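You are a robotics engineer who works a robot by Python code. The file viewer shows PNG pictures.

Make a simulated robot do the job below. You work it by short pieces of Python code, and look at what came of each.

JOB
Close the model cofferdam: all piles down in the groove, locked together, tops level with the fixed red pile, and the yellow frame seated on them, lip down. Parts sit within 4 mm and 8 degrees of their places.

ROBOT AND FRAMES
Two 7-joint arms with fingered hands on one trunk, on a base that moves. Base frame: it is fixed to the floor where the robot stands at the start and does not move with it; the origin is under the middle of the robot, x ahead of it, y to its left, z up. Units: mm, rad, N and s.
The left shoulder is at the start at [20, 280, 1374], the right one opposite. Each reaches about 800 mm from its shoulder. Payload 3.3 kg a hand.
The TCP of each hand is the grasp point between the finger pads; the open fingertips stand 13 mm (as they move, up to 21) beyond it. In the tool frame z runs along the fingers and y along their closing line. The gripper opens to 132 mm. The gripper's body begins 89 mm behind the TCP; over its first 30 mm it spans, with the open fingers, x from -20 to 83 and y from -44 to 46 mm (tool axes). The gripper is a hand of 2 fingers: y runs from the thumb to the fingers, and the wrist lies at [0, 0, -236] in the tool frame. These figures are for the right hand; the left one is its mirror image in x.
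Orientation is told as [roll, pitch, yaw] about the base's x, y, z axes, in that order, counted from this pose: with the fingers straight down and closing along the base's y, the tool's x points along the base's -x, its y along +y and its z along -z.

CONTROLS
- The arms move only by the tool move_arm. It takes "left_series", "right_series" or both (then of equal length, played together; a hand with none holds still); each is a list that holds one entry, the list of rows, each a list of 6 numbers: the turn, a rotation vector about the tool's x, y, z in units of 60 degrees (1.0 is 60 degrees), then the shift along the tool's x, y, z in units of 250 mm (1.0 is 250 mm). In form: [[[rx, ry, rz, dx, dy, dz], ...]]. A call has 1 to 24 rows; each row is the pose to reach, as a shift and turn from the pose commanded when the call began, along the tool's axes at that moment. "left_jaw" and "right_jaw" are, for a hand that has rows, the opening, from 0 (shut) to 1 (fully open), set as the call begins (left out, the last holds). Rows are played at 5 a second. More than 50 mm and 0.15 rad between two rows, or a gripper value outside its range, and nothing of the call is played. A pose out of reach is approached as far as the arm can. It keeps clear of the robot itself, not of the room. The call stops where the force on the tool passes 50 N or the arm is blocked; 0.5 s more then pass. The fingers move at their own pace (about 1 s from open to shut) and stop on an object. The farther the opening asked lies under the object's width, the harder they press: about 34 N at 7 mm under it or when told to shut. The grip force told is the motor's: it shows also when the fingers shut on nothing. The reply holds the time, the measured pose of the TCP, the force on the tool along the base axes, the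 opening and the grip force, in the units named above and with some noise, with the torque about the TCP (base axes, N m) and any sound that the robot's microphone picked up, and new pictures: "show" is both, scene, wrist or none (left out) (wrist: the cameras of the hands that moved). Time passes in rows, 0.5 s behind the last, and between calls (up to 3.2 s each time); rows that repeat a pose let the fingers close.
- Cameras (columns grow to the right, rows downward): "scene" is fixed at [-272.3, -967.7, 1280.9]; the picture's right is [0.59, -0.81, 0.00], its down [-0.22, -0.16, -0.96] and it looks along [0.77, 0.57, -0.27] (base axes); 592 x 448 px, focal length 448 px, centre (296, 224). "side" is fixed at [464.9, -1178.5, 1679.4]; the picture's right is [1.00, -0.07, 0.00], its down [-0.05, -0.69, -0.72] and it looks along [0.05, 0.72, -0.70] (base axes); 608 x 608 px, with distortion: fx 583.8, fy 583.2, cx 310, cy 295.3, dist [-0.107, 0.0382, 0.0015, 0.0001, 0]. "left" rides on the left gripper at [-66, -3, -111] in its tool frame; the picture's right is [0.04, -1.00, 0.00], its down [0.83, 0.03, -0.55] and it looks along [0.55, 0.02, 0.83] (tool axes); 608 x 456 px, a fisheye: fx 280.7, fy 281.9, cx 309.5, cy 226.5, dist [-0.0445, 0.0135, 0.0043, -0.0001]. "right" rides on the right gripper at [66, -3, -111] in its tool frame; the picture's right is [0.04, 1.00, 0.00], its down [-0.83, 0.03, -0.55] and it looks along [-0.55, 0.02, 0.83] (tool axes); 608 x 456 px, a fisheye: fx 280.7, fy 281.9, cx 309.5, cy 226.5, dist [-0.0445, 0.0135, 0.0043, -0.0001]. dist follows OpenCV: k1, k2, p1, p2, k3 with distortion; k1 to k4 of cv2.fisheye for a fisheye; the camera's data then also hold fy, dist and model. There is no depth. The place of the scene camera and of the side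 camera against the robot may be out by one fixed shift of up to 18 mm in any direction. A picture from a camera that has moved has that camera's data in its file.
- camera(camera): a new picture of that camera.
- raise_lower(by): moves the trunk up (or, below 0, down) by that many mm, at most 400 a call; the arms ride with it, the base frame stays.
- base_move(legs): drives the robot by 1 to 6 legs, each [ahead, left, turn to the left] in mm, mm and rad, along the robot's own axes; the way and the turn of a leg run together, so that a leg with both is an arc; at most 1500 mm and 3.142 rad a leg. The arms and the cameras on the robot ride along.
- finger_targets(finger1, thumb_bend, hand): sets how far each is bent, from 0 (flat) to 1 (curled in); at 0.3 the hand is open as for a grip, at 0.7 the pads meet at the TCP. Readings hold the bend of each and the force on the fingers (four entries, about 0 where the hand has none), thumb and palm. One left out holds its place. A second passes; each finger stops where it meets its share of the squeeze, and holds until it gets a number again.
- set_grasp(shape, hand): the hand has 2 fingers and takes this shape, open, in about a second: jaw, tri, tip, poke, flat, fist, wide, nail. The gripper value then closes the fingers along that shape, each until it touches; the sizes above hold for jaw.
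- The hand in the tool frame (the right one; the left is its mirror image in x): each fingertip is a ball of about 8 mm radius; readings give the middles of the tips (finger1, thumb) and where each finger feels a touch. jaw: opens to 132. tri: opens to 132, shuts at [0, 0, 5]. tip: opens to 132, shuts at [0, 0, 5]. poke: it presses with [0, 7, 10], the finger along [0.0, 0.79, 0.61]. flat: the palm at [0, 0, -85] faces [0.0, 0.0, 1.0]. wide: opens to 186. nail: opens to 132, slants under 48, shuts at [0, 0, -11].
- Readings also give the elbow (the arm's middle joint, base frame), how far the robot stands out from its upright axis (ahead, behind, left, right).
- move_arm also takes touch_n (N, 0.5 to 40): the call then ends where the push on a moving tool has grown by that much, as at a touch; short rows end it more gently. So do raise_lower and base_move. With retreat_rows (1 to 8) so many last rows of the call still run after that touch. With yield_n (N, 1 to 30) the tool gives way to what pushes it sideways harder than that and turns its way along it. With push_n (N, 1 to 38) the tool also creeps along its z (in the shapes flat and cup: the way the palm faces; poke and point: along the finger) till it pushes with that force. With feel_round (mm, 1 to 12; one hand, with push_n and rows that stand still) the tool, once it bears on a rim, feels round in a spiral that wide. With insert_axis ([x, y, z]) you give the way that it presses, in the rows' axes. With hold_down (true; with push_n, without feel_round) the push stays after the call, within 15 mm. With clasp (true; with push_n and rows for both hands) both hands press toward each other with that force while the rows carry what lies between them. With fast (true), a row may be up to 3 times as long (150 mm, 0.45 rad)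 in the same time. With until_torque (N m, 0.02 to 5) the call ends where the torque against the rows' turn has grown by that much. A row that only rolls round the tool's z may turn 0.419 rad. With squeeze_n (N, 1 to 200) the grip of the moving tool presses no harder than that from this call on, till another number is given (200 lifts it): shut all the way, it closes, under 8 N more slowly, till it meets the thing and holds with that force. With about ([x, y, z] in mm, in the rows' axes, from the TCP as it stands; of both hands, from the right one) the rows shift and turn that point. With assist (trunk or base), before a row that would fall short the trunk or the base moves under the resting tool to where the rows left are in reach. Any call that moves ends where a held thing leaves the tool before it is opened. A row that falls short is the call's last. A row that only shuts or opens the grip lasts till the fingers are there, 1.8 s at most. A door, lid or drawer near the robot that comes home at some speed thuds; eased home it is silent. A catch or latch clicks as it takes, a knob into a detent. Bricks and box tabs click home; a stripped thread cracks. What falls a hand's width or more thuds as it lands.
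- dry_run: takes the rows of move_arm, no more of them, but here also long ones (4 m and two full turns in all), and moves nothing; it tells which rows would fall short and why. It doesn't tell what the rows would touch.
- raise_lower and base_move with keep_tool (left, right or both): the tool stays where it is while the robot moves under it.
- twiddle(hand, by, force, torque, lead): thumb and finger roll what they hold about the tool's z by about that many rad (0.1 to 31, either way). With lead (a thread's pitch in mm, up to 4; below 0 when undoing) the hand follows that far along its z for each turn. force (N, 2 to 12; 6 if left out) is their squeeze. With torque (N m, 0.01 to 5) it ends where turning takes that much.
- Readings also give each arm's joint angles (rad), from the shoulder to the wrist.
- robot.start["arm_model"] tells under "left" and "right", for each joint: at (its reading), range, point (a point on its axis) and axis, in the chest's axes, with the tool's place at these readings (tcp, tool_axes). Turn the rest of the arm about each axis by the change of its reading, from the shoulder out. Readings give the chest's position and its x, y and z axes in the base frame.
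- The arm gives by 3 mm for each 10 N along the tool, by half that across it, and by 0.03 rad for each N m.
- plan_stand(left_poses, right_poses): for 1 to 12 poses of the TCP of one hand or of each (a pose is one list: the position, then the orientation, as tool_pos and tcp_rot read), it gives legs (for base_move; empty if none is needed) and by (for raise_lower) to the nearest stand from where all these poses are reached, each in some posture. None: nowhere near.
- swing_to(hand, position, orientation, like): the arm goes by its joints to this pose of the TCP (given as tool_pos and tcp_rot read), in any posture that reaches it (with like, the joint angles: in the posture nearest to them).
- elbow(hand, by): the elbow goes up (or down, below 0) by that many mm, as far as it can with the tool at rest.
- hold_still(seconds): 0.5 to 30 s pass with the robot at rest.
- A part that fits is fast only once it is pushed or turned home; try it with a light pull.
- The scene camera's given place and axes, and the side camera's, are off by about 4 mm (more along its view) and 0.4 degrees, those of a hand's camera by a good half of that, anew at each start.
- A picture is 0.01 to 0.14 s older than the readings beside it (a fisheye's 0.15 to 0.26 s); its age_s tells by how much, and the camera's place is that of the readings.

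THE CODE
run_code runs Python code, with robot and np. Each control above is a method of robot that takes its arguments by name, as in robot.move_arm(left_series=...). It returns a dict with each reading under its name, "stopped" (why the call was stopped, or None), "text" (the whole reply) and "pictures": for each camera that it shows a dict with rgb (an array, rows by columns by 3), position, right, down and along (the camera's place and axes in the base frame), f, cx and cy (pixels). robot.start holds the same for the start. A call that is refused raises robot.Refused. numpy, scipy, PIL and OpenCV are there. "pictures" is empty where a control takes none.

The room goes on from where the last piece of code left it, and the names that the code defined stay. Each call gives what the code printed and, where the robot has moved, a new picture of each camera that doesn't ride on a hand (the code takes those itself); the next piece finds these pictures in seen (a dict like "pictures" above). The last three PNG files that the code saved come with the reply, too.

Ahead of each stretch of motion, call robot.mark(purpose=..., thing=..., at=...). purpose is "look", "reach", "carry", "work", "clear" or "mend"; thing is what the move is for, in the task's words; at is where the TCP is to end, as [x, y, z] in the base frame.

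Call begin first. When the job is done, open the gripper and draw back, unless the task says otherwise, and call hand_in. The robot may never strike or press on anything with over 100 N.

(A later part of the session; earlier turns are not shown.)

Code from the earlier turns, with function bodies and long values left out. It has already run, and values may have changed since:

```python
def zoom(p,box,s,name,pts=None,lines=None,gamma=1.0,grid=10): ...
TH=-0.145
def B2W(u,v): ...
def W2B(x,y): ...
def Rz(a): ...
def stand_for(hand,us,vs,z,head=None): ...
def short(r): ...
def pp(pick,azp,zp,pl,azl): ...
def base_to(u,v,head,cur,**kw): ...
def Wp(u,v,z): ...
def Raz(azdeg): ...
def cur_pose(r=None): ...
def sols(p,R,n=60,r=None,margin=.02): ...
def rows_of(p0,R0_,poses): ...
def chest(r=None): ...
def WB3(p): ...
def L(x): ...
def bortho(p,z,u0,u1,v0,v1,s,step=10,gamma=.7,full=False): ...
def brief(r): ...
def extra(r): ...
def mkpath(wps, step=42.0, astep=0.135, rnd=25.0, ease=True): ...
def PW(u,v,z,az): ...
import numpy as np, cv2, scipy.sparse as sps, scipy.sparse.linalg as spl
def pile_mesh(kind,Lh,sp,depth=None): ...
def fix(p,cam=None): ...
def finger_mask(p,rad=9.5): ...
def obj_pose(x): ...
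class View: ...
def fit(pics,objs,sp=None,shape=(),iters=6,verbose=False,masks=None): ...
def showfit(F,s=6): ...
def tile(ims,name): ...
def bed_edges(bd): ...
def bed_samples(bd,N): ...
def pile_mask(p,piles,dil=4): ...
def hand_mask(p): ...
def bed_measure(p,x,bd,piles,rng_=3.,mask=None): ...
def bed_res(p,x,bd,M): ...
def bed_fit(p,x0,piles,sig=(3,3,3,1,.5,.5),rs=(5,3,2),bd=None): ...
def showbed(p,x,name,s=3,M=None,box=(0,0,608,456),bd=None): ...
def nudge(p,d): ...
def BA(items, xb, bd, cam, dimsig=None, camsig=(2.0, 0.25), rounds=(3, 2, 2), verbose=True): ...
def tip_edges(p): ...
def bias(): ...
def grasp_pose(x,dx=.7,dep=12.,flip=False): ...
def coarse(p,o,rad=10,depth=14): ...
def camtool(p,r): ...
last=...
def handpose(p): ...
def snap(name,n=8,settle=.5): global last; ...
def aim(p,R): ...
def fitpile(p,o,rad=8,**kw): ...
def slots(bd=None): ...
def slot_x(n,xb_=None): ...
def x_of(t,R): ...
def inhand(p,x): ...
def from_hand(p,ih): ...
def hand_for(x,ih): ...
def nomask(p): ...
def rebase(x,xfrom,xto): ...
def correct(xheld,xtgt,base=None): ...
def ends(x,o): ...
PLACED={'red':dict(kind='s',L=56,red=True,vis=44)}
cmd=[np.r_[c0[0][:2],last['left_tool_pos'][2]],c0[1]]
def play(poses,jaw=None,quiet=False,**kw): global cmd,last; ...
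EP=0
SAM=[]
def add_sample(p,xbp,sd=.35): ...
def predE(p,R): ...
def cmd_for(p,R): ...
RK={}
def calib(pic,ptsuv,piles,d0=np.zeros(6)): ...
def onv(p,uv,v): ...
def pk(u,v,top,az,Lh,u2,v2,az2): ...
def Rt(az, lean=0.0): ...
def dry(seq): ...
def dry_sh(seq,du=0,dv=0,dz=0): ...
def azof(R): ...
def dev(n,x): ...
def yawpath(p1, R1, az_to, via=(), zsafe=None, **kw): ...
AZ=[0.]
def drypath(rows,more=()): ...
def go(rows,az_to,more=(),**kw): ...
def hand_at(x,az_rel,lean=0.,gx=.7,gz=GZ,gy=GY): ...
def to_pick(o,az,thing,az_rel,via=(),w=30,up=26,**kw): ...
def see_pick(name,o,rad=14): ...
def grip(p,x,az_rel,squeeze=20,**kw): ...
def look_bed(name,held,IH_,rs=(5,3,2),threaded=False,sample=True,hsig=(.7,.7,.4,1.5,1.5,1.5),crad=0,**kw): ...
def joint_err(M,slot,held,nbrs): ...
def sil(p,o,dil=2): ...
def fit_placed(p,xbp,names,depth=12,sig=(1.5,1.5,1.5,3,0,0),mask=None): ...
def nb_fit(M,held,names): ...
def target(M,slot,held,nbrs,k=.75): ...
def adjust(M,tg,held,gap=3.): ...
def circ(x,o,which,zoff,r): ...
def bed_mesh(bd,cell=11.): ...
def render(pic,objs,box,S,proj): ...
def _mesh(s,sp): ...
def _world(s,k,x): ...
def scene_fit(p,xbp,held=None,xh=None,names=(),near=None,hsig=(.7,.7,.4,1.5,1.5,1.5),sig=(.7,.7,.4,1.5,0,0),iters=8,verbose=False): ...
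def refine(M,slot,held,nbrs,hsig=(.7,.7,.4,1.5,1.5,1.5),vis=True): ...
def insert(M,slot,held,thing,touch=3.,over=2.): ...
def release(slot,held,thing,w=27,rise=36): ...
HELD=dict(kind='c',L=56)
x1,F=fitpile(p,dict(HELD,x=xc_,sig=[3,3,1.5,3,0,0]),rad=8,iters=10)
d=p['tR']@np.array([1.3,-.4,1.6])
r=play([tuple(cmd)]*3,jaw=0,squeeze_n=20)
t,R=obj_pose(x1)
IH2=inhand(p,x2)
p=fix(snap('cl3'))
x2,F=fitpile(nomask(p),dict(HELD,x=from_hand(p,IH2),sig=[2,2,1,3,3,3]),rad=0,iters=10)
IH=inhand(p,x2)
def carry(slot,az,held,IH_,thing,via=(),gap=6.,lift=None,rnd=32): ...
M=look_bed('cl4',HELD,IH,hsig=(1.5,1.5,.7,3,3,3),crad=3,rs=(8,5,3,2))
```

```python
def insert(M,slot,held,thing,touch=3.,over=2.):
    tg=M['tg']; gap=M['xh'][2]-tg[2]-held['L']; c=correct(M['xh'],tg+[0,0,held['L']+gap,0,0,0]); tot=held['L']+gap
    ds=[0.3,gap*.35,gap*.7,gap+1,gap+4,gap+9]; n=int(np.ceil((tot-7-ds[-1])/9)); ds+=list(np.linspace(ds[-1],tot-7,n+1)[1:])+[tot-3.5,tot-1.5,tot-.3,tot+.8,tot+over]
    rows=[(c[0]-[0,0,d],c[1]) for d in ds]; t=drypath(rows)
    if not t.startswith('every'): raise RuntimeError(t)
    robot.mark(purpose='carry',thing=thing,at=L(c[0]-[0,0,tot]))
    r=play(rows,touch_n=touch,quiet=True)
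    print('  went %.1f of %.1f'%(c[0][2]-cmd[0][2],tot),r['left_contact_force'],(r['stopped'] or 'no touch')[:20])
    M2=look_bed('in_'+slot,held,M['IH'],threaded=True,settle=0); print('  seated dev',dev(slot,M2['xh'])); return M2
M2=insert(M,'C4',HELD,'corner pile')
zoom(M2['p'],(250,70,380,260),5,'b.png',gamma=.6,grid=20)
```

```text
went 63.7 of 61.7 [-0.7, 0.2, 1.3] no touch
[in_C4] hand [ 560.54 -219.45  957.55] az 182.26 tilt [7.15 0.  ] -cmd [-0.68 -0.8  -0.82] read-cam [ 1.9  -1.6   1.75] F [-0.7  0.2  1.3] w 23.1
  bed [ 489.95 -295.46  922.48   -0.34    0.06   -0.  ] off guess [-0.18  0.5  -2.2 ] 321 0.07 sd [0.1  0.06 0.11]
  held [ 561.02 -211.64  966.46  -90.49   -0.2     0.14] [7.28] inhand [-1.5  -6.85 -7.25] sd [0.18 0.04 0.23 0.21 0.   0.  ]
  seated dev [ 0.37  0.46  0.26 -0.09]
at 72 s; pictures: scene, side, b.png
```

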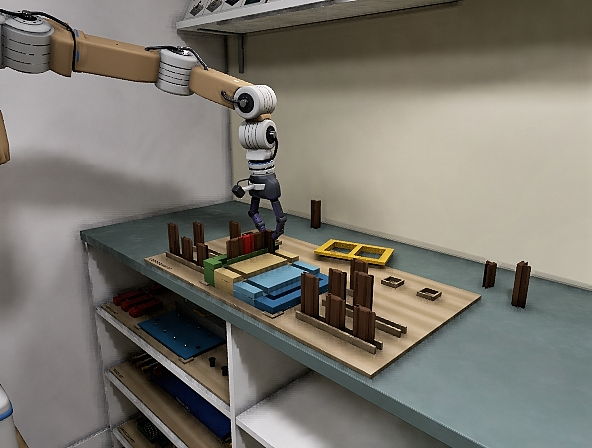

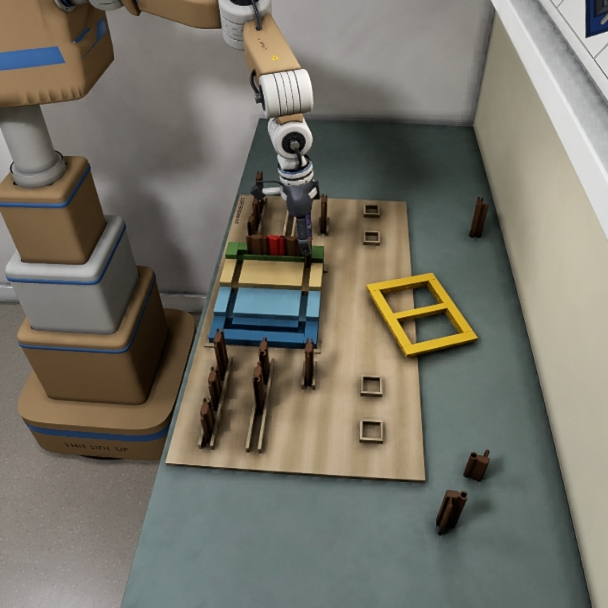

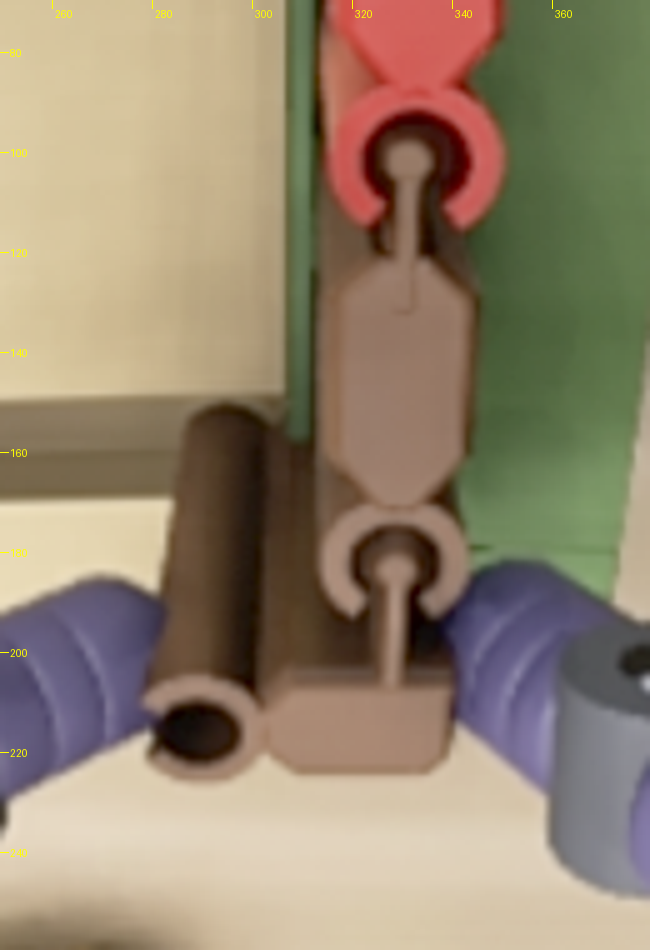

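```python
M=release('C4',HELD,'corner pile',w=40,rise=40); print(last['left_joint angles'])
for k,(u,v,l,y) in dict(h=(434,-471,92,90),i=(433.6,-533,68,90),j=(433.2,-595,68,90),k=(507.7,-473,80,270),l=(507.3,-534,92,270),m=(581.3,-471,80,90)).items():
    RK[k]=dict(kind='s',L=l,x=np.array([u,v,871.5+l,y-.4,0,0]))
def job(k,az,slot,az2):
    o=RK[k]; s=slot_x(slot); return pk(o['x'][0],o['x'][1],o['x'][2],az,o['L'],s[0],s[1],az2)
h0=(*WB3(cmd[0]),182,7)
for sh_ in [(0,-330,0),(0,-330,-60),(0,-330,-100),(-30,-330,-60),(20,-330,-60)]:
    print(sh_)
    print('  ',dry_sh([h0]+job('c',90,'F1',90)+[(500,-150,995,180)]+job('b',270,'F2',90)[:3]+[(500,-150,1031,180)]+job('b',270,'F2',90)[3:],*sh_))
    print('  ',dry_sh([h0]+job('k',90,'F3',90)+[(570,-150,995,180)]+job('g',270,'F4',90)[:3]+[(570,-150,1043,180)]+job('g',270,'F4',90)[3:],*sh_))
```

```text
[rel_C4] hand [ 560.53 -217.17  998.12] az 182.23 tilt [ 7.13 -0.11] -cmd [-0.68  1.48 -0.25] read-cam [ 1.37 -2.24 -0.92] F [-0.4 -0.2 -0.2] w 40.9
  bed [ 490.07 -293.99  925.72   -0.36   -0.01   -0.01] off guess [-0.07 -0.33  0.37] 375 0.09 sd [0.12 0.08 0.15]
  placed C4 along,across,up,yaw [0.37 0.6  0.03 0.01] [5.26]
[1.112, 1.393, -1.321, 1.129, -1.316, -0.099, 1.333]
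(0, -330, 0)
   left hand would fall short: row 10 (row 10: joint 2, 3 at its end (1 is at the shoulder); short by 11.0 mm and 0.0 rad; another posture of the arm reaches the last pose; with assist the robot looks for a place from which the rows 
   every row is in reach
(0, -330, -60)
   every row is in reach
   every row is in reach
(0, -330, -100)
   every row is in reach
   every row is in reach
(-30, -330, -60)
   every row is in reach
   every row is in reach
(20, -330, -60)
   every row is in reach
   every row is in reach
at 75 s; pictures: scene, side
```

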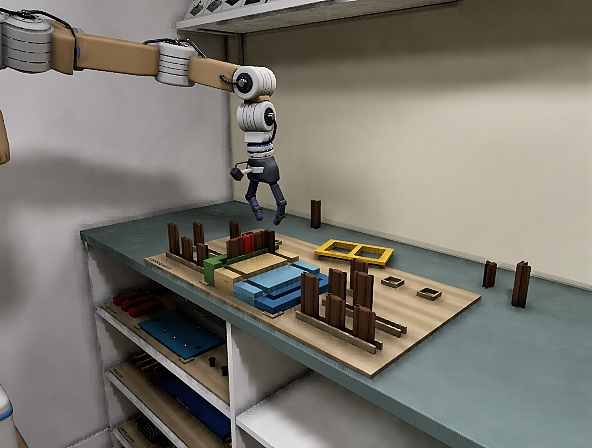

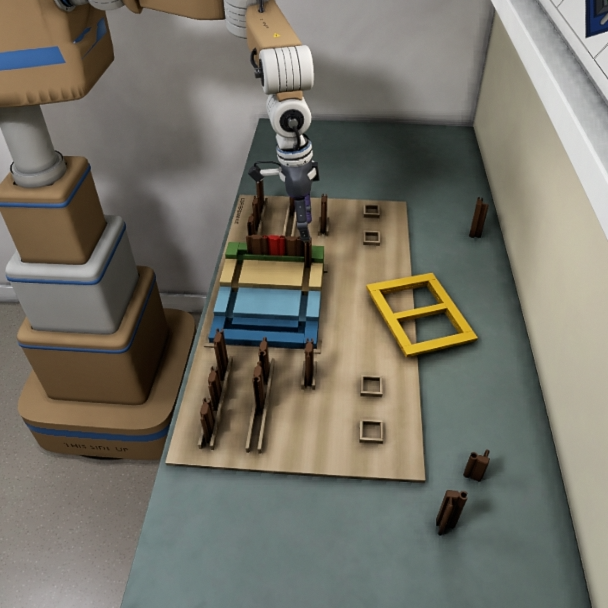

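```python
def basepos(r=None):
    r=r or last; b=r['robot x, y, heading']; return np.r_[W2B(b[0],b[1]),r['chest position'][2],np.degrees(b[2]-TH)]
def drive(u,v,keep=False):
    global last,cmd,EP
    b0=list(last['robot x, y, heading']); leg=base_to(u,v,-np.pi/2,b0)
    if abs(leg[2])<.004: leg=base_to(u,v,b0[2]-TH,b0)
    r=robot.base_move(legs=[leg],**({'keep_tool':'left'} if keep else {})); last=r; b1=r['robot x, y, heading']; EP+=1
    if not keep:
        D=Rz(b1[2]-b0[2]); cmd=[D@(cmd[0]-[b0[0],b0[1],0])+[b1[0],b1[1],0],D@cmd[1]]
    print('base',basepos(),brief(r)[:200],extra(r),'read-cmd',WB3(cur_pose()[0]-cmd[0]))
    if r['stopped']: raise RuntimeError(r['stopped'])
def trunk(by,keep=False):
    global last,cmd
    z0=last['chest position'][2]; r=robot.raise_lower(by=float(by),**({'keep_tool':'left'} if keep else {})); last=r
    if not keep: cmd=[cmd[0]+[0,0,by],cmd[1]]
    print('trunk',basepos(),brief(r)[:200],extra(r),'read-cmd',WB3(cur_pose()[0]-cmd[0]))
    if r['stopped']: raise RuntimeError(r['stopped'])
robot.mark(purpose='reach',thing='medium pile in the left rack',at=L(hand_at(RK['c']['x'],180)[0]))
drive(-112,59-330,keep=True); trunk(-70,keep=True)
M=look_bed('M0',None,None,rs=(10,6,3,2)); print(WB3(SAM[-1]['e']),np.degrees(WB3(SAM[-1]['er'])),WB3(SAM[-2]['e']),np.degrees(WB3(SAM[-2]['er'])))
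```

```text
base [-113.1  -267.04 1369.7   -89.73] t=82.0 uvz=[ 561.03 -216.91  998.6 ] az=182.37 tilt=[6.98 0.  ] F=[ 0.3 -0.7  0.4] w=40.9 g=0.1 q=[ 1.07  2.29 -1.99  1.75 -0.66  0.09  1.09] stop=None [] read-cmd [-0.18  1.74  0.23]
trunk [-113.02 -266.93 1300.4   -89.73] t=83.8 uvz=[ 560.87 -216.53  998.8 ] az=182.37 tilt=[6.98 0.  ] F=[-0.5  0.1 -0.7] w=40.9 g=0.1 q=[ 0.92  2.43 -1.75  1.84 -0.78  0.21  1.1 ] stop=None [] read-cmd [-0.34  2.12  0.43]
[M0] hand [ 560.78 -215.04  996.27] az 182.39 tilt [ 7.1  -0.16] -cmd [-0.44  3.61 -2.1 ] read-cam [ 0.22 -1.67  2.23] F [-0.3  0.6  0.2] w 40.9
  bed [ 490.84 -295.4   922.92   -0.3    -0.1     0.01] off guess [ 1.64 -4.83  2.73] 364 0.07 sd [0.13 0.1  0.2 ]
[ 1.85  4.36 -0.36] [ 0.13 -0.16  0.14] [ 2.15  0.14 -1.25] [ 0.01 -0.39 -0.23]
at 84 s; pictures: scene, side
```

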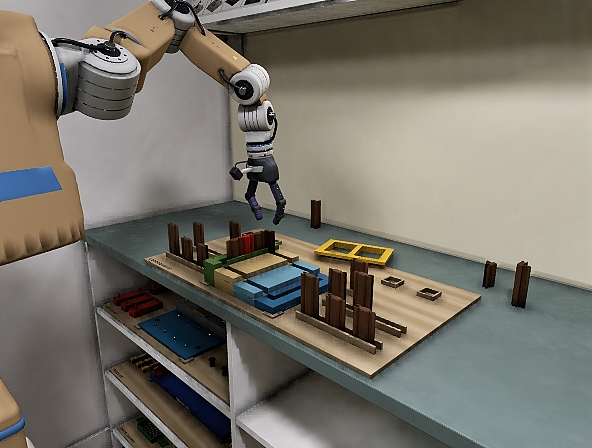

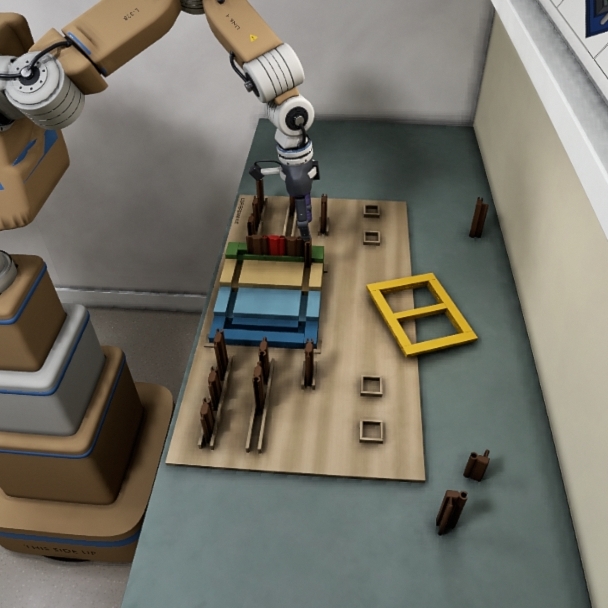

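```python
def do_pick(k,az,az_rel,thing,via=(),squeeze=20,w=30,**kw):
    o=RK[k]; to_pick(o,az,thing,az_rel,via=via,w=w,**kw); p,x,F=see_pick(k+'_hover',o); global FP; FP=F
    if F['rms'][0]>13 or np.abs(F['sd'][0][:2]).max()>.6: tile(showfit(F),'a.png'); raise RuntimeError('doubtful pile fit')
    IH=grip(p,x,az_rel,squeeze,**kw); held=dict(kind=o['kind'],L=o['L'])
    if last['left_gripper_force']<5 or last['left_width']<4: raise RuntimeError('no grip')
    return held,IH
def hover(slot,held,IH,nbrs,name,first=True,vis=True):
    M=look_bed(name,held,IH,hsig=(1.5,1.5,.7,3,3,3) if first else (.7,.7,.4,1.5,1.5,1.5),crad=5 if first else 0,rs=(8,5,3,2) if first else (5,3,2))
    refine(M,slot,held,nbrs,vis=vis); return M
def showhover(M,name='b.png',extra_=()): tile(list(extra_)+[zoom(M['p'],(255,40,375,260),4,name,gamma=.6,grid=20)]+showfit(M['Fs'],4),name)
def miss(M,slot,held):
    E=ends(M['xh'],held); T=ends(M['tg'],held); return max(np.linalg.norm((E[k]-T[k])[:2]) for k in ('bb','sb'))
def align(slot,held,IH,nbrs,vis=True,tol=2.0):
    M=hover(slot,held,IH,nbrs,slot+'_h0',True,vis)
    for i in range(3):
        if miss(M,slot,held)<tol and np.abs(M['d'][4:]).max()<1.8: break
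        adjust(M,M['tg'],held,4.); M=hover(slot,held,M['IH'],nbrs,slot+'_h%d'%(i+1),False,vis)
    print('  miss %.2f'%miss(M,slot,held)); return M
HELD,IH=do_pick('c',90,180,'68 mm pile')
carry('F1',90,HELD,IH,'68 mm pile')
M=align('F1',HELD,IH,[('C4','b')]); showhover(M,extra_=showfit(FP,4))
```

```text
t=88.0 uvz=[ 438.55 -122.82  960.8 ] az=90.07 tilt=[-0.    0.06] F=[0.3 0.7 0.3] w=30.6 g=0.1 q=[ 0.58  2.4  -2.37  2.07  0.03  0.17 -0.55] stop=None 
[c_hover] hand [ 440.24 -121.93  959.97] az 90.11 tilt [-0.08 -0.06] -cmd [1.87 1.99 0.7 ] read-cam [-1.69 -0.89  0.83] F [ 0.6 -0.1 -0.8] w 30.6
  pile [ 437.62 -114.83  939.93  -90.72    0.      0.  ] vs expected [-1.34  2.89 -1.04 -0.53] [5.27] [0.04 0.23 0.45 0.24]
t=91.4 uvz=[ 437.14 -118.68  932.  ] az=88.98 tilt=[-0.11  0.17] F=[-0.4  0.1  0.7] w=9.6 g=20.2 q=[ 0.67  2.33 -2.45  2.02  0.04  0.12 -0.57] stop=None 
  tips [[-0.8, 10.7, 4.0], [0.4, -12.0, 4.8]]
t=94.0 uvz=[ 564.27 -248.07 1032.9 ] az=89.55 tilt=[0.06 0.17] F=[-0.6 -0.2 -1.2] w=9.5 g=19.8 q=[-0.    2.34 -1.75  1.77  0.16  0.56 -0.05] stop=None 
[F1_h0] hand [ 565.   -247.53 1033.12] az 89.59 tilt [ 0.16 -0.03] -cmd [ 1.6   2.21 -0.8 ] read-cam [-0.74 -0.44 -0.22] F [ 0.6 -0.3 -0.5] w 9.5
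  bed [ 496.68 -292.56  924.52   -0.48   -0.06    0.  ] off guess [0.27 0.45 0.09] 315 0.13 sd [0.13 0.09 0.17]
  held [ 561.95 -246.13 1039.84  -90.27   -0.2     0.63] [14.94] inhand [-3.28 -0.71 -6.67] sd [0.03 0.14 0.22 0.14 0.07 0.14]
  refined: held-target [ 1.29 -1.33  5.75  0.21 -0.16  0.45] joints [array([ 0.93, -0.79,  5.73])] nb {'C4': array([0.15, 0.36, 0.14, 0.2 ])} [10.13]
  miss 1.41
at 95 s; pictures: scene, side, b.png
```

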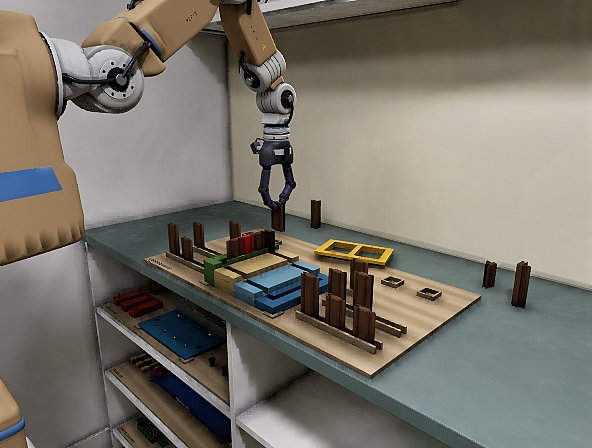

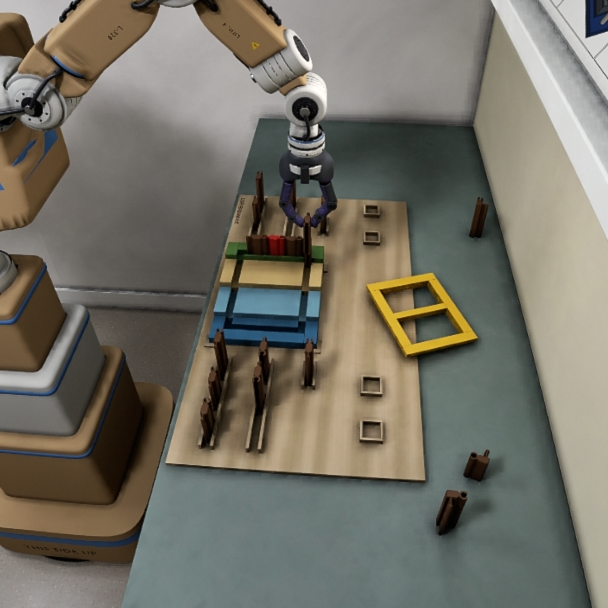

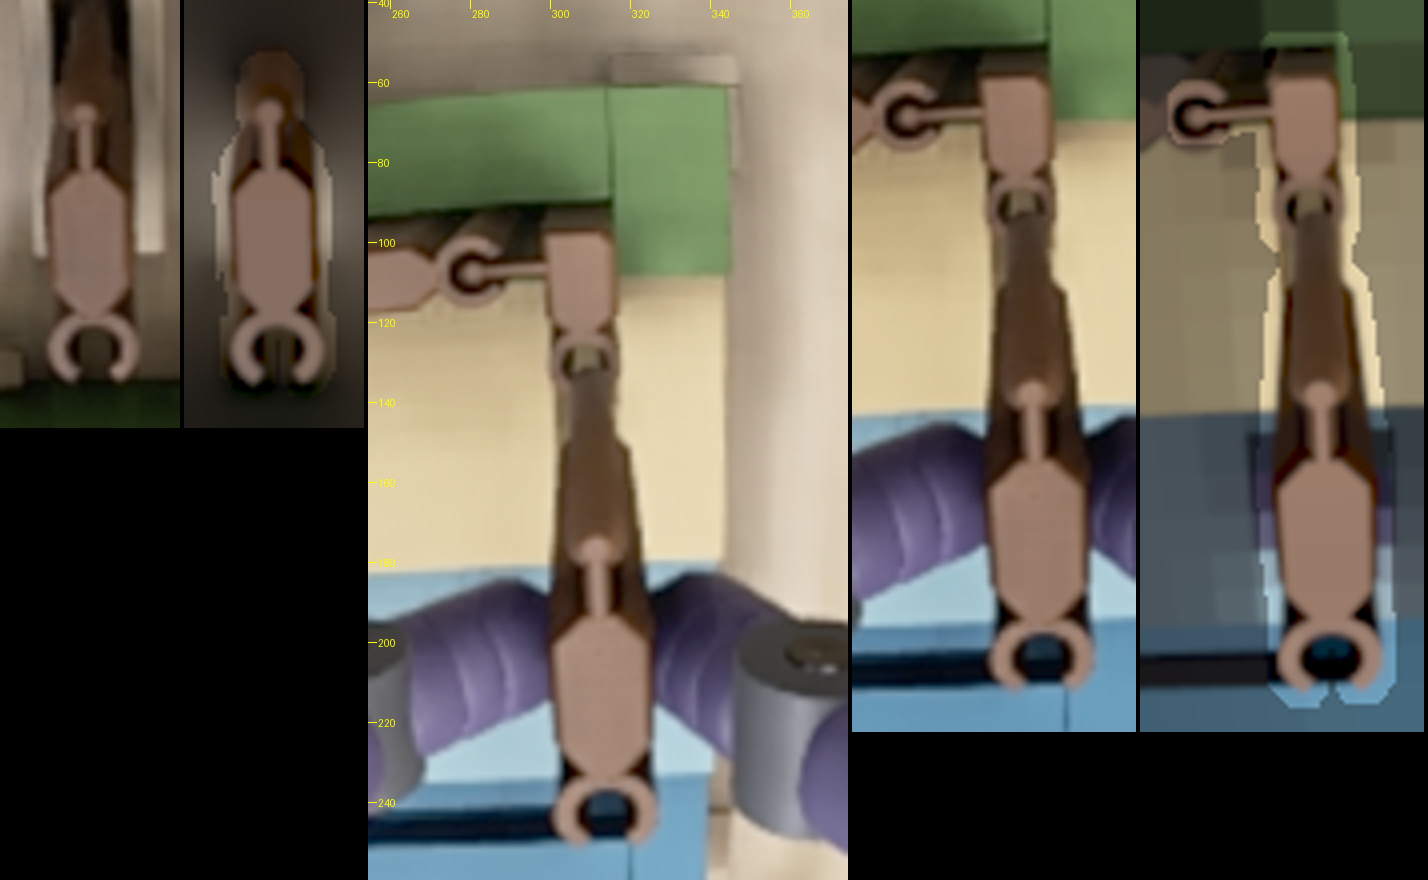

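```python
def seat(M,slot,held,thing,w=27,**kw):
    global M2
    M2=insert(M,slot,held,thing,**kw); d=dev(slot,M2['xh'])
    if abs(d[2])>1.3 or np.abs(d[:2]).max()>2: zoom(M2['p'],(250,70,380,260),5,'c.png',gamma=.6,grid=20); raise RuntimeError('not seated %s'%d)
    return release(slot,held,thing,w=w)
MR=seat(M,'F1',HELD,'68 mm pile'); tile([zoom(M2['p'],(255,90,375,260),4,'a.png',gamma=.6,grid=20)]+showfit(MR['F'],5),'a.png')
HELD,IH=do_pick('b',270,180,'68 mm pile')
carry('F2',90,HELD,IH,'68 mm pile')
M=align('F2',HELD,IH,[('F1','b')]); showhover(M,extra_=showfit(FP,4))
```

```text
t=99.6 uvz=[ 562.72 -246.48  959.7 ] az=89.50 tilt=[ 0.05 -0.4 ] F=[0.5 0.2 0.4] w=9.5 g=19.7 q=[ 0.05  2.13 -1.78  1.71  0.16  0.41 -0.06] stop=stopped in row 17 (left hand): the force on the tool changed by as much as was asked; 
  went 74.3 of 73.7 [0.5, 0.2, 0.4] stopped in row 17 (l
[in_F1] hand [ 563.82 -247.23  958.31] az 89.57 tilt [ 0.15 -0.62] -cmd [ 1.71  1.24 -1.39] read-cam [-1.1   0.75  1.39] F [0.5 0.2 0.4] w 9.5
  bed [ 496.23 -293.82  922.94   -0.4     0.01   -0.22] off guess [-0.61 -0.23 -0.9 ] 361 0.11 sd [0.09 0.08 0.1 ]
  held [ 561.4  -244.87  965.72  -90.24   -0.4    -0.22] [14.31] inhand [-2.87 -0.65 -6.15] sd [0.03 0.18 0.31 0.15 0.   0.  ]
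  seated dev [ 0.16  1.07 -0.48  0.16]
[rel_F1] hand [ 562.83 -245.29  993.86] az 89.54 tilt [ 0.14 -0.49] -cmd [ 0.72  3.17 -1.84] read-cam [-0.41 -1.23  3.04] F [0.2 0.4 0. ] w 29.8
  bed [ 495.81 -291.99  928.25   -0.45    0.04    0.04] off guess [-0.05 -0.36  4.86] 380 0.13 sd [0.09 0.09 0.12]
  placed F1 along,across,up,yaw [ 0.09  0.53 -0.27  0.08] [5.88]
t=107.5 uvz=[437.63 -59.09 978.  ] az=-90.81 tilt=[-0.12 -0.23] F=[-0.2 -0.5 -0.2] w=31.4 g=0.1 q=[ 0.68  2.51 -2.51  1.93  0.01  0.33  2.42] stop=None 
t=108.1 uvz=[436.66 -60.04 958.4 ] az=-90.81 tilt=[-0.23 -0.23] F=[-0.1  0.4  1. ] w=31.5 g=0.0 q=[ 0.74  2.48 -2.55  1.91  0.    0.29  2.42] stop=None 
[b_hover] hand [436.36 -59.92 958.4 ] az -90.67 tilt [-0.1   0.01] -cmd [ 0.74  1.17 -0.86] read-cam [ 0.05 -0.46  0.5 ] F [-0.3 -0.3  0.2] w 31.5
  pile [436.13 -62.79 939.15  89.43   0.     0.  ] vs expected [-1.45  1.35 -0.27  0.23] [2.52] [0.06 0.34 0.53 0.38]
t=111.3 uvz=[433.67 -58.25 933.4 ] az=-90.81 tilt=[-0.12 -0.23] F=[ 0.   0.9 -0.8] w=10.6 g=19.7 q=[ 0.88  2.5  -2.56  1.87 -0.11  0.24  2.37] stop=None 
  tips [[0.6, 10.7, 4.2], [0.1, -11.5, 2.4]]
t=117.2 uvz=[ 550.87 -257.4  1034.9 ] az=108.06 tilt=[-0.03  0.47] F=[ 0.  -1.1  0. ] w=10.6 g=19.6 q=[-0.27  2.33 -1.77  1.83  0.48  0.5   0.41] stop=None 
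t=118.2 uvz=[ 564.32 -279.59 1033.6 ] az=89.38 tilt=[-0.05  0.46] F=[ 0.9  0.8 -0.7] w=10.6 g=20.3 q=[-0.37  2.32 -1.7   1.76  0.53  0.52  0.18] stop=None 
[F2_h0] hand [ 564.95 -279.71 1032.58] az 89.56 tilt [0.04 0.19] -cmd [ 1.46  3.02 -1.37] read-cam [-0.63  0.12  1.12] F [-0.1  0.5 -0.5] w 10.6
  bed [ 496.29 -293.11  924.03   -0.45    0.03    0.1 ] off guess [-0.31 -1.36  0.15] 322 0.09 sd [0.12 0.09 0.18]
  held [ 561.61 -277.52 1039.7   -90.38   -0.03    1.17] [11.78] inhand [-3.38 -0.15 -6.53] sd [0.03 0.14 0.23 0.12 0.07 0.19]
  refined: held-target [ 1.33  0.51  5.59  0.03 -0.02  1.12] joints [array([1.24, 1.79, 6.08])] nb {'F1': array([-0.1 ,  0.31, -0.15, -0.25])} [8.32]
[F2_h1] hand [ 563.1  -280.34 1030.66] az 89.59 tilt [-0.14 -1.16] -cmd [ 0.94  3.02 -1.81] read-cam [-0.3   0.12  0.94] F [ 0.2  0.2 -0.4] w 10.6
  bed [ 495.32 -292.81  923.77   -0.46    0.04    0.18] off guess [-0.7  -0.16  0.37] 323 0.10 sd [0.12 0.09 0.18]
  held [ 560.58 -278.15 1038.21  -90.31   -0.09   -0.25] [8.59] inhand [-3.49 -0.14 -6.68] sd [0.03 0.13 0.21 0.12 0.07 0.17]
  refined: held-target [ 0.13 -0.15  3.98  0.07 -0.08 -0.43] joints [array([-0.11, -0.71,  3.94])] nb {'F1': array([-0.06,  0.42, -0.08,  0.2 ])} [7.63]
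  miss 0.67
at 120 s; pictures: scene, side, a.png, b.png
```

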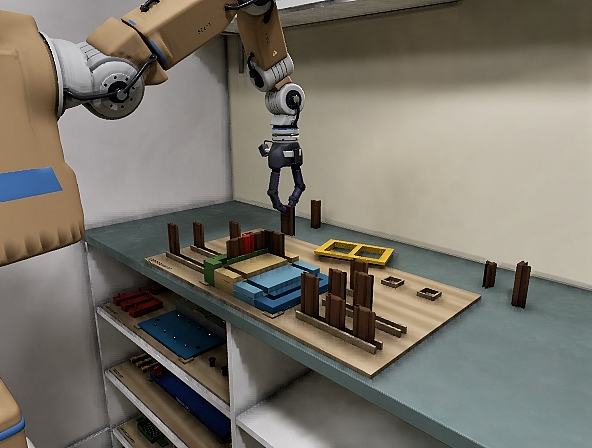

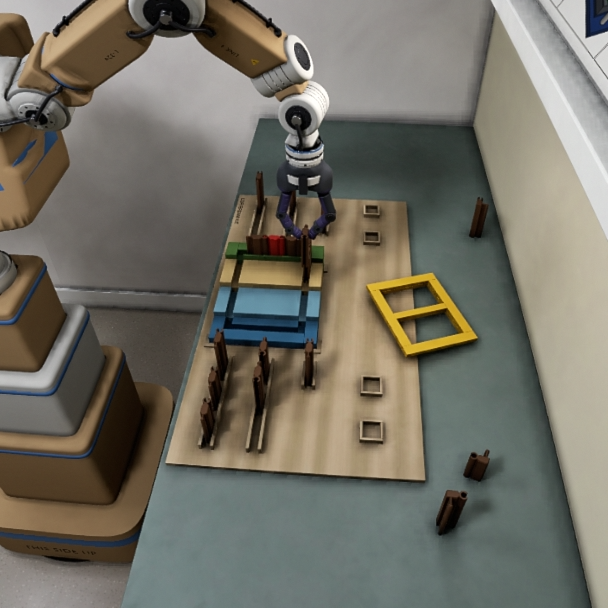

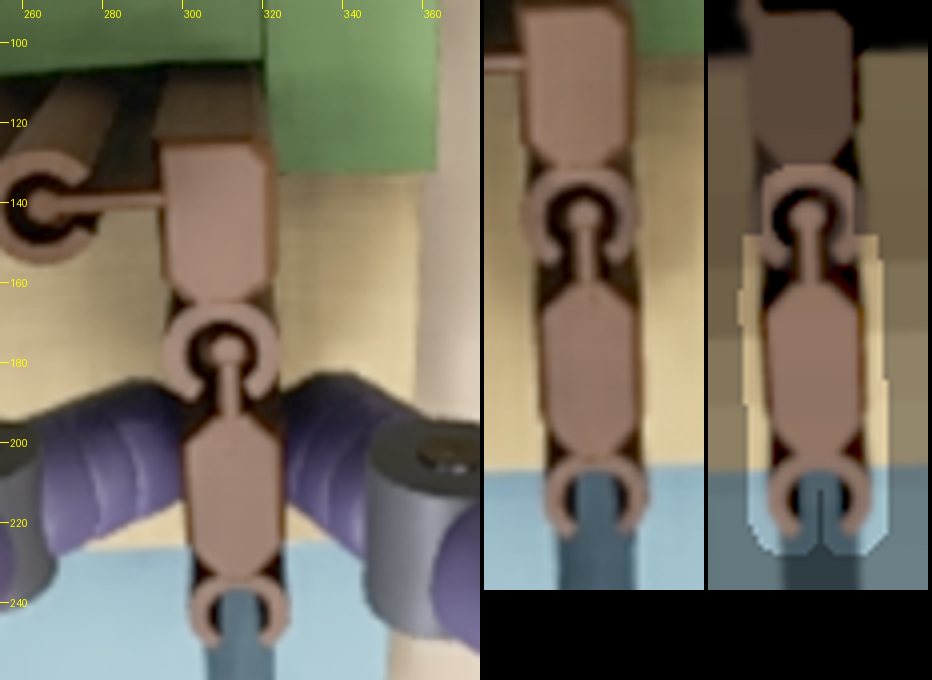

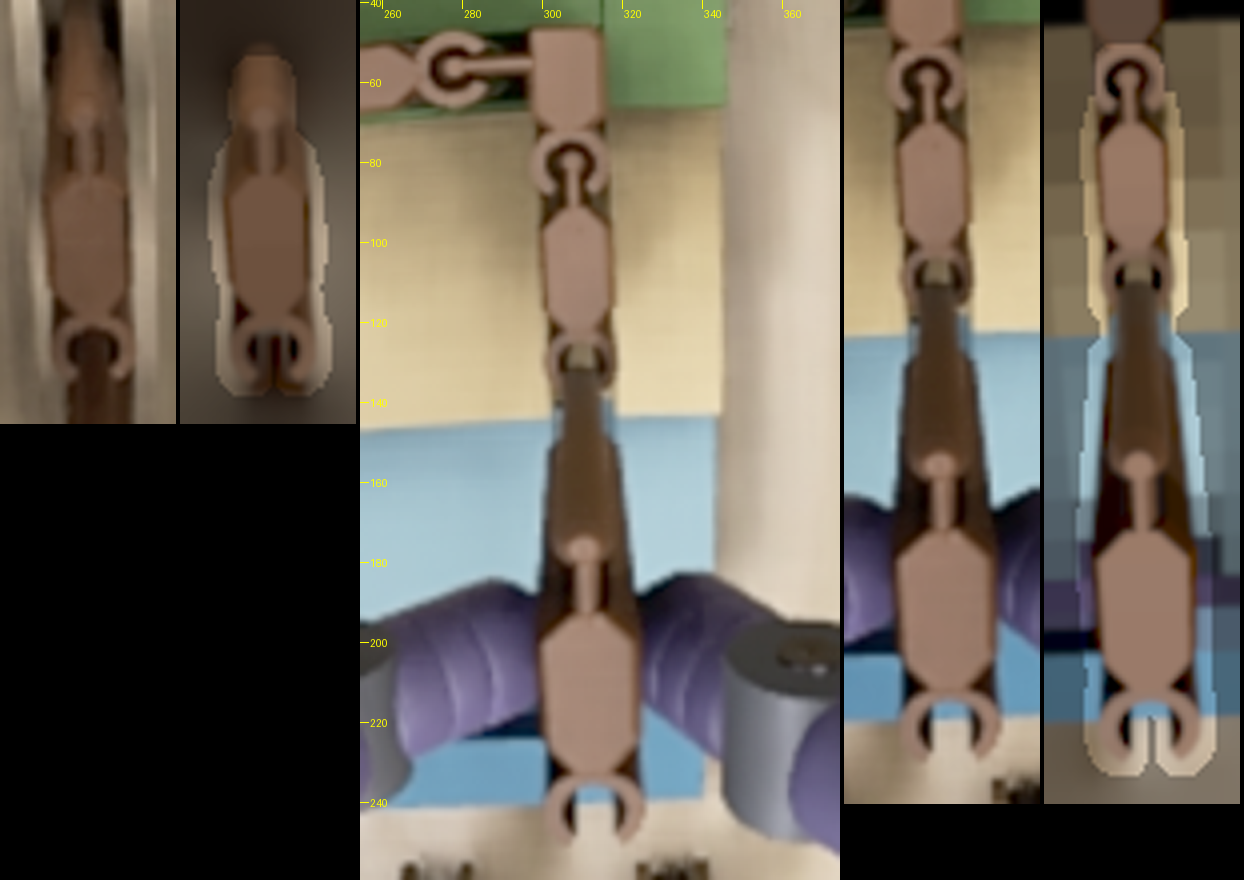

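```python
_mk=mkpath
def mkpath(wps,step=42.,astep=0.135,rnd=25.,ease=True):
    rows=_mk(wps,step,astep,rnd,ease)
    if len(rows)>24 and step>40: rows=_mk(wps,48,.148,rnd,ease)
    return rows
def go(rows,az_to,more=(),first_short=False,**kw):
    t=drypath(rows,more)
    if not t.startswith('every'): raise RuntimeError(t)
    if first_short and len(rows)>24:
        n=max(3,len(rows)-24); r=play(rows[:n],quiet=True,**kw); rows=rows[n:]
        if r['stopped']: raise RuntimeError(r['stopped'])
    r=play(rows,**kw); AZ[0]=az_to
    if r['stopped']: raise RuntimeError(r['stopped'])
    return r
def carry(slot,az,held,IH_,thing,via=(),gap=6.,lift=None,rnd=32):
    xs_=slot_x(slot); hp,hR=hand_for(xs_+[0,0,held['L']+gap,0,0,0],IH_); c=cmd_for(hp,hR)
    robot.mark(purpose='carry',thing=thing,at=L(hand_for(xs_,IH_)[0]))
    z=c[0][2]+7; via=[np.r_[cmd[0][:2],lift or z]]+[np.r_[B2W(*v[:2]),v[2] if len(v)>2 else z] for v in via]
    rows=yawpath(c[0],c[1],az,via,rnd=rnd); go(rows,az,more=[(c[0]-[0,0,held['L']+gap],c[1])],first_short=True)
MR=seat(M,'F2',HELD,'68 mm pile'); tile([zoom(M2['p'],(255,90,375,260),4,'a.png',gamma=.6,grid=20)]+showfit(MR['F'],5),'a.png')
HELD,IH=do_pick('k',90,180,'80 mm pile')
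carry('F3',90,HELD,IH,'80 mm pile')
M=align('F3',HELD,IH,[('F2','b')]); showhover(M,extra_=showfit(FP,4))
```

```text
t=124.5 uvz=[ 562.97 -280.7   960.  ] az=89.50 tilt=[ 0.17 -0.52] F=[ 0.3 -0.1  0.1] w=10.6 g=19.8 q=[-0.39  2.13 -1.59  1.72  0.45  0.38  0.16] stop=stopped in row 17 (left hand): the force on the tool changed by as much as was a 
  went 72.4 of 72.0 [0.3, -0.1, 0.1] stopped in row 17 (l
[in_F2] hand [ 564.77 -280.69  959.02] az 89.72 tilt [ 0.09 -0.8 ] -cmd [ 2.75  2.47 -0.98] read-cam [-1.81 -0.01  0.98] F [ 0.3 -0.1  0.1] w 10.6
  bed [ 497.25 -294.04  921.95   -0.3    -0.07    0.  ] off guess [-0.44 -0.77 -2.35] 363 0.09 sd [0.09 0.08 0.1 ]
  held [ 560.61 -278.02  967.61  -90.31   -0.04    0.04] [10.21] inhand [-3.12 -0.05 -6.06] sd [0.03 0.17 0.3  0.15 0.   0.  ]
  seated dev [-0.13  0.52  1.41  0.09]
Traceback (most recent call last):
  File "code63", line 21, in <module>
    MR=seat(M,'F2',HELD,'68 mm pile'); tile([zoom(M2['p'],(255,90,375,260),4,'a.png',gamma=.6,grid=20)]+showfit(MR['F'],5),'a.png')
  File "code62", line 5, in seat
    if abs(d[2])>1.3 or np.abs(d[:2]).max()>2: zoom(M2['p'],(250,70,380,260),5,'c.png',gamma=.6,grid=20); raise RuntimeError('not seated %s'%d)
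                                                                                                          ^^^^^^^^^^^^^^^^^^^^^^^^^^^^^^^^^^^^^
RuntimeError: not seated [-0.13  0.52  1.41  0.09]
at 125 s; pictures: scene, side, c.png
```

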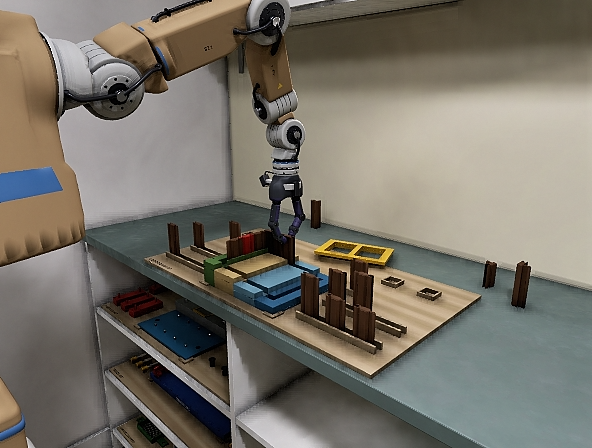

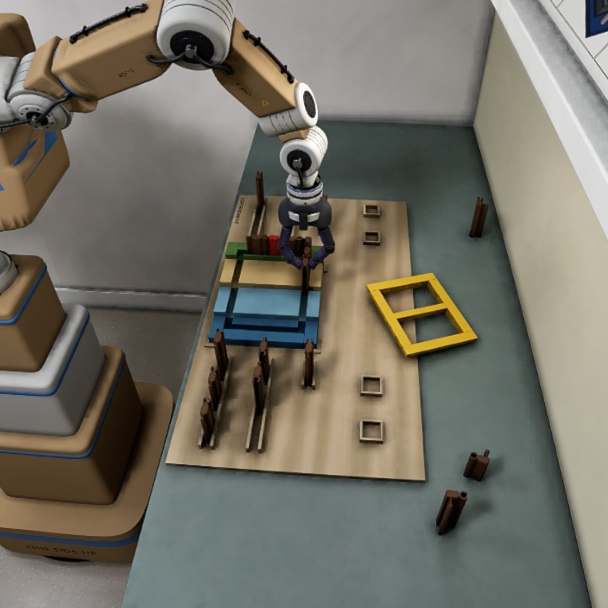

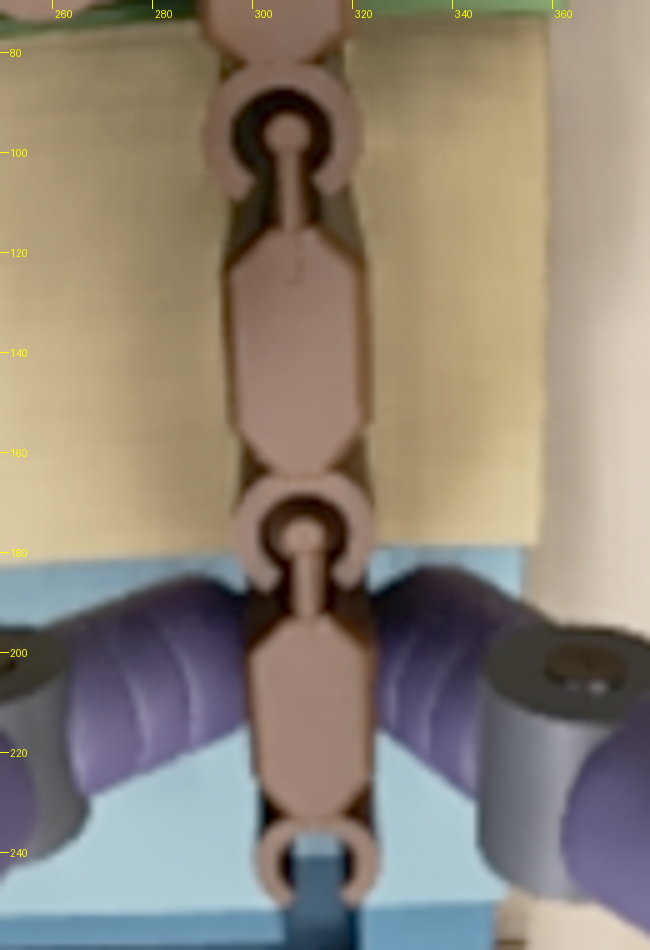

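```python
def seat(M,slot,held,thing,w=27,**kw):
    global M2
    M2=insert(M,slot,held,thing,**kw); d=dev(slot,M2['xh'])
    if abs(d[2])>2.5 or np.abs(d[:2]).max()>2: zoom(M2['p'],(250,70,380,260),5,'c.png',gamma=.6,grid=20); raise RuntimeError('not seated %s'%d)
    MR=release(slot,held,thing,w=w); d=dev(slot,PLACED[slot]['x'])
    tile([zoom(M2['p'],(255,90,375,260),4,'a.png',gamma=.6,grid=20)]+showfit(MR['F'],5),'a.png')
    if abs(d[2])>1.5 or np.abs(d[:2]).max()>1.6: raise RuntimeError('stands off %s'%d)
    return MR
MR=release('F2',HELD,'68 mm pile'); tile(showfit(MR['F'],5),'a.png'); assert abs(dev('F2',PLACED['F2']['x'])[2])<1.3
HELD,IH=do_pick('k',90,180,'80 mm pile')
carry('F3',90,HELD,IH,'80 mm pile')
M=align('F3',HELD,IH,[('F2','b')]); showhover(M,extra_=showfit(FP,4))
```

```text
[rel_F2] hand [ 562.81 -281.84  996.83] az 89.64 tilt [ 0.12 -0.72] -cmd [0.78 1.33 0.83] read-cam [-0.66 -0.2  -0.33] F [0.5 0.3 0. ] w 26.7
  bed [ 495.2  -294.68  927.21   -0.44   -0.05    0.09] off guess [-0.53 -0.24  1.09] 397 0.11 sd [0.1  0.09 0.12]
  placed F2 along,across,up,yaw [ 0.16  0.71  0.28 -0.45] [4.79]
t=128.5 uvz=[ 510.43 -475.94  971.7 ] az=89.67 tilt=[-0.23  0.12] F=[-0.7 -0.4  0.1] w=30.5 g=0.1 q=[-0.61  2.36 -0.84  1.77  0.06  0.42  0.51] stop=None 
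[k_hover] hand [ 511.3  -474.89  969.5 ] az 89.79 tilt [-0.25 -0.08] -cmd [ 0.5   3.78 -1.8 ] read-cam [-1.2 -0.9  2.3] F [-0.2 -1.  -0.3] w 30.5
  pile [ 508.87 -470.34  949.77  269.96    0.      0.  ] vs expected [-1.17  0.34 -0.73  0.36] [5.99] [0.04 0.22 0.41 0.2 ]
t=131.9 uvz=[ 509.81 -474.52  944.2 ] az=89.55 tilt=[0.18 0.4 ] F=[0.2 0.1 0.4] w=8.9 g=19.7 q=[-0.7   2.31 -0.77  1.74  0.04  0.37  0.51] stop=None 
  tips [[-0.6, 13.7, 3.4], [0.2, -9.2, 4.2]]
t=134.0 uvz=[ 562.65 -315.21 1047.7 ] az=89.67 tilt=[-0.11  0.06] F=[-0.9  0.7  0.1] w=9.0 g=20.5 q=[ 0.03  2.38 -1.46  1.78 -0.12  0.6   0.  ] stop=None 
[F3_h0] hand [ 564.79 -314.09 1045.68] az 89.66 tilt [-0.16  0.02] -cmd [ 1.78  3.34 -0.36] read-cam [-2.07 -0.91  2.02] F [-0.2  0.9 -0.2] w 9.0
  bed [ 496.48 -292.77  924.26   -0.37   -0.      0.1 ] off guess [-0.19 -0.07 -0.72] 410 0.08 sd [0.12 0.09 0.18]
  held [ 558.18 -311.21 1053.56  -90.46    1.23    0.95] [9.35] inhand [-4.54  2.95 -7.52] sd [0.04 0.16 0.27 0.12 0.05 0.18]
  refined: held-target [-2.1   0.51  7.21  0.14  1.12  0.24] joints [array([-0.7,  0.9,  6.9])] nb {'F2': array([ 0.35,  0.59,  0.39, -0.33])} [8.75]
  miss 1.01
at 134 s; pictures: scene, side, a.png, b.png
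```

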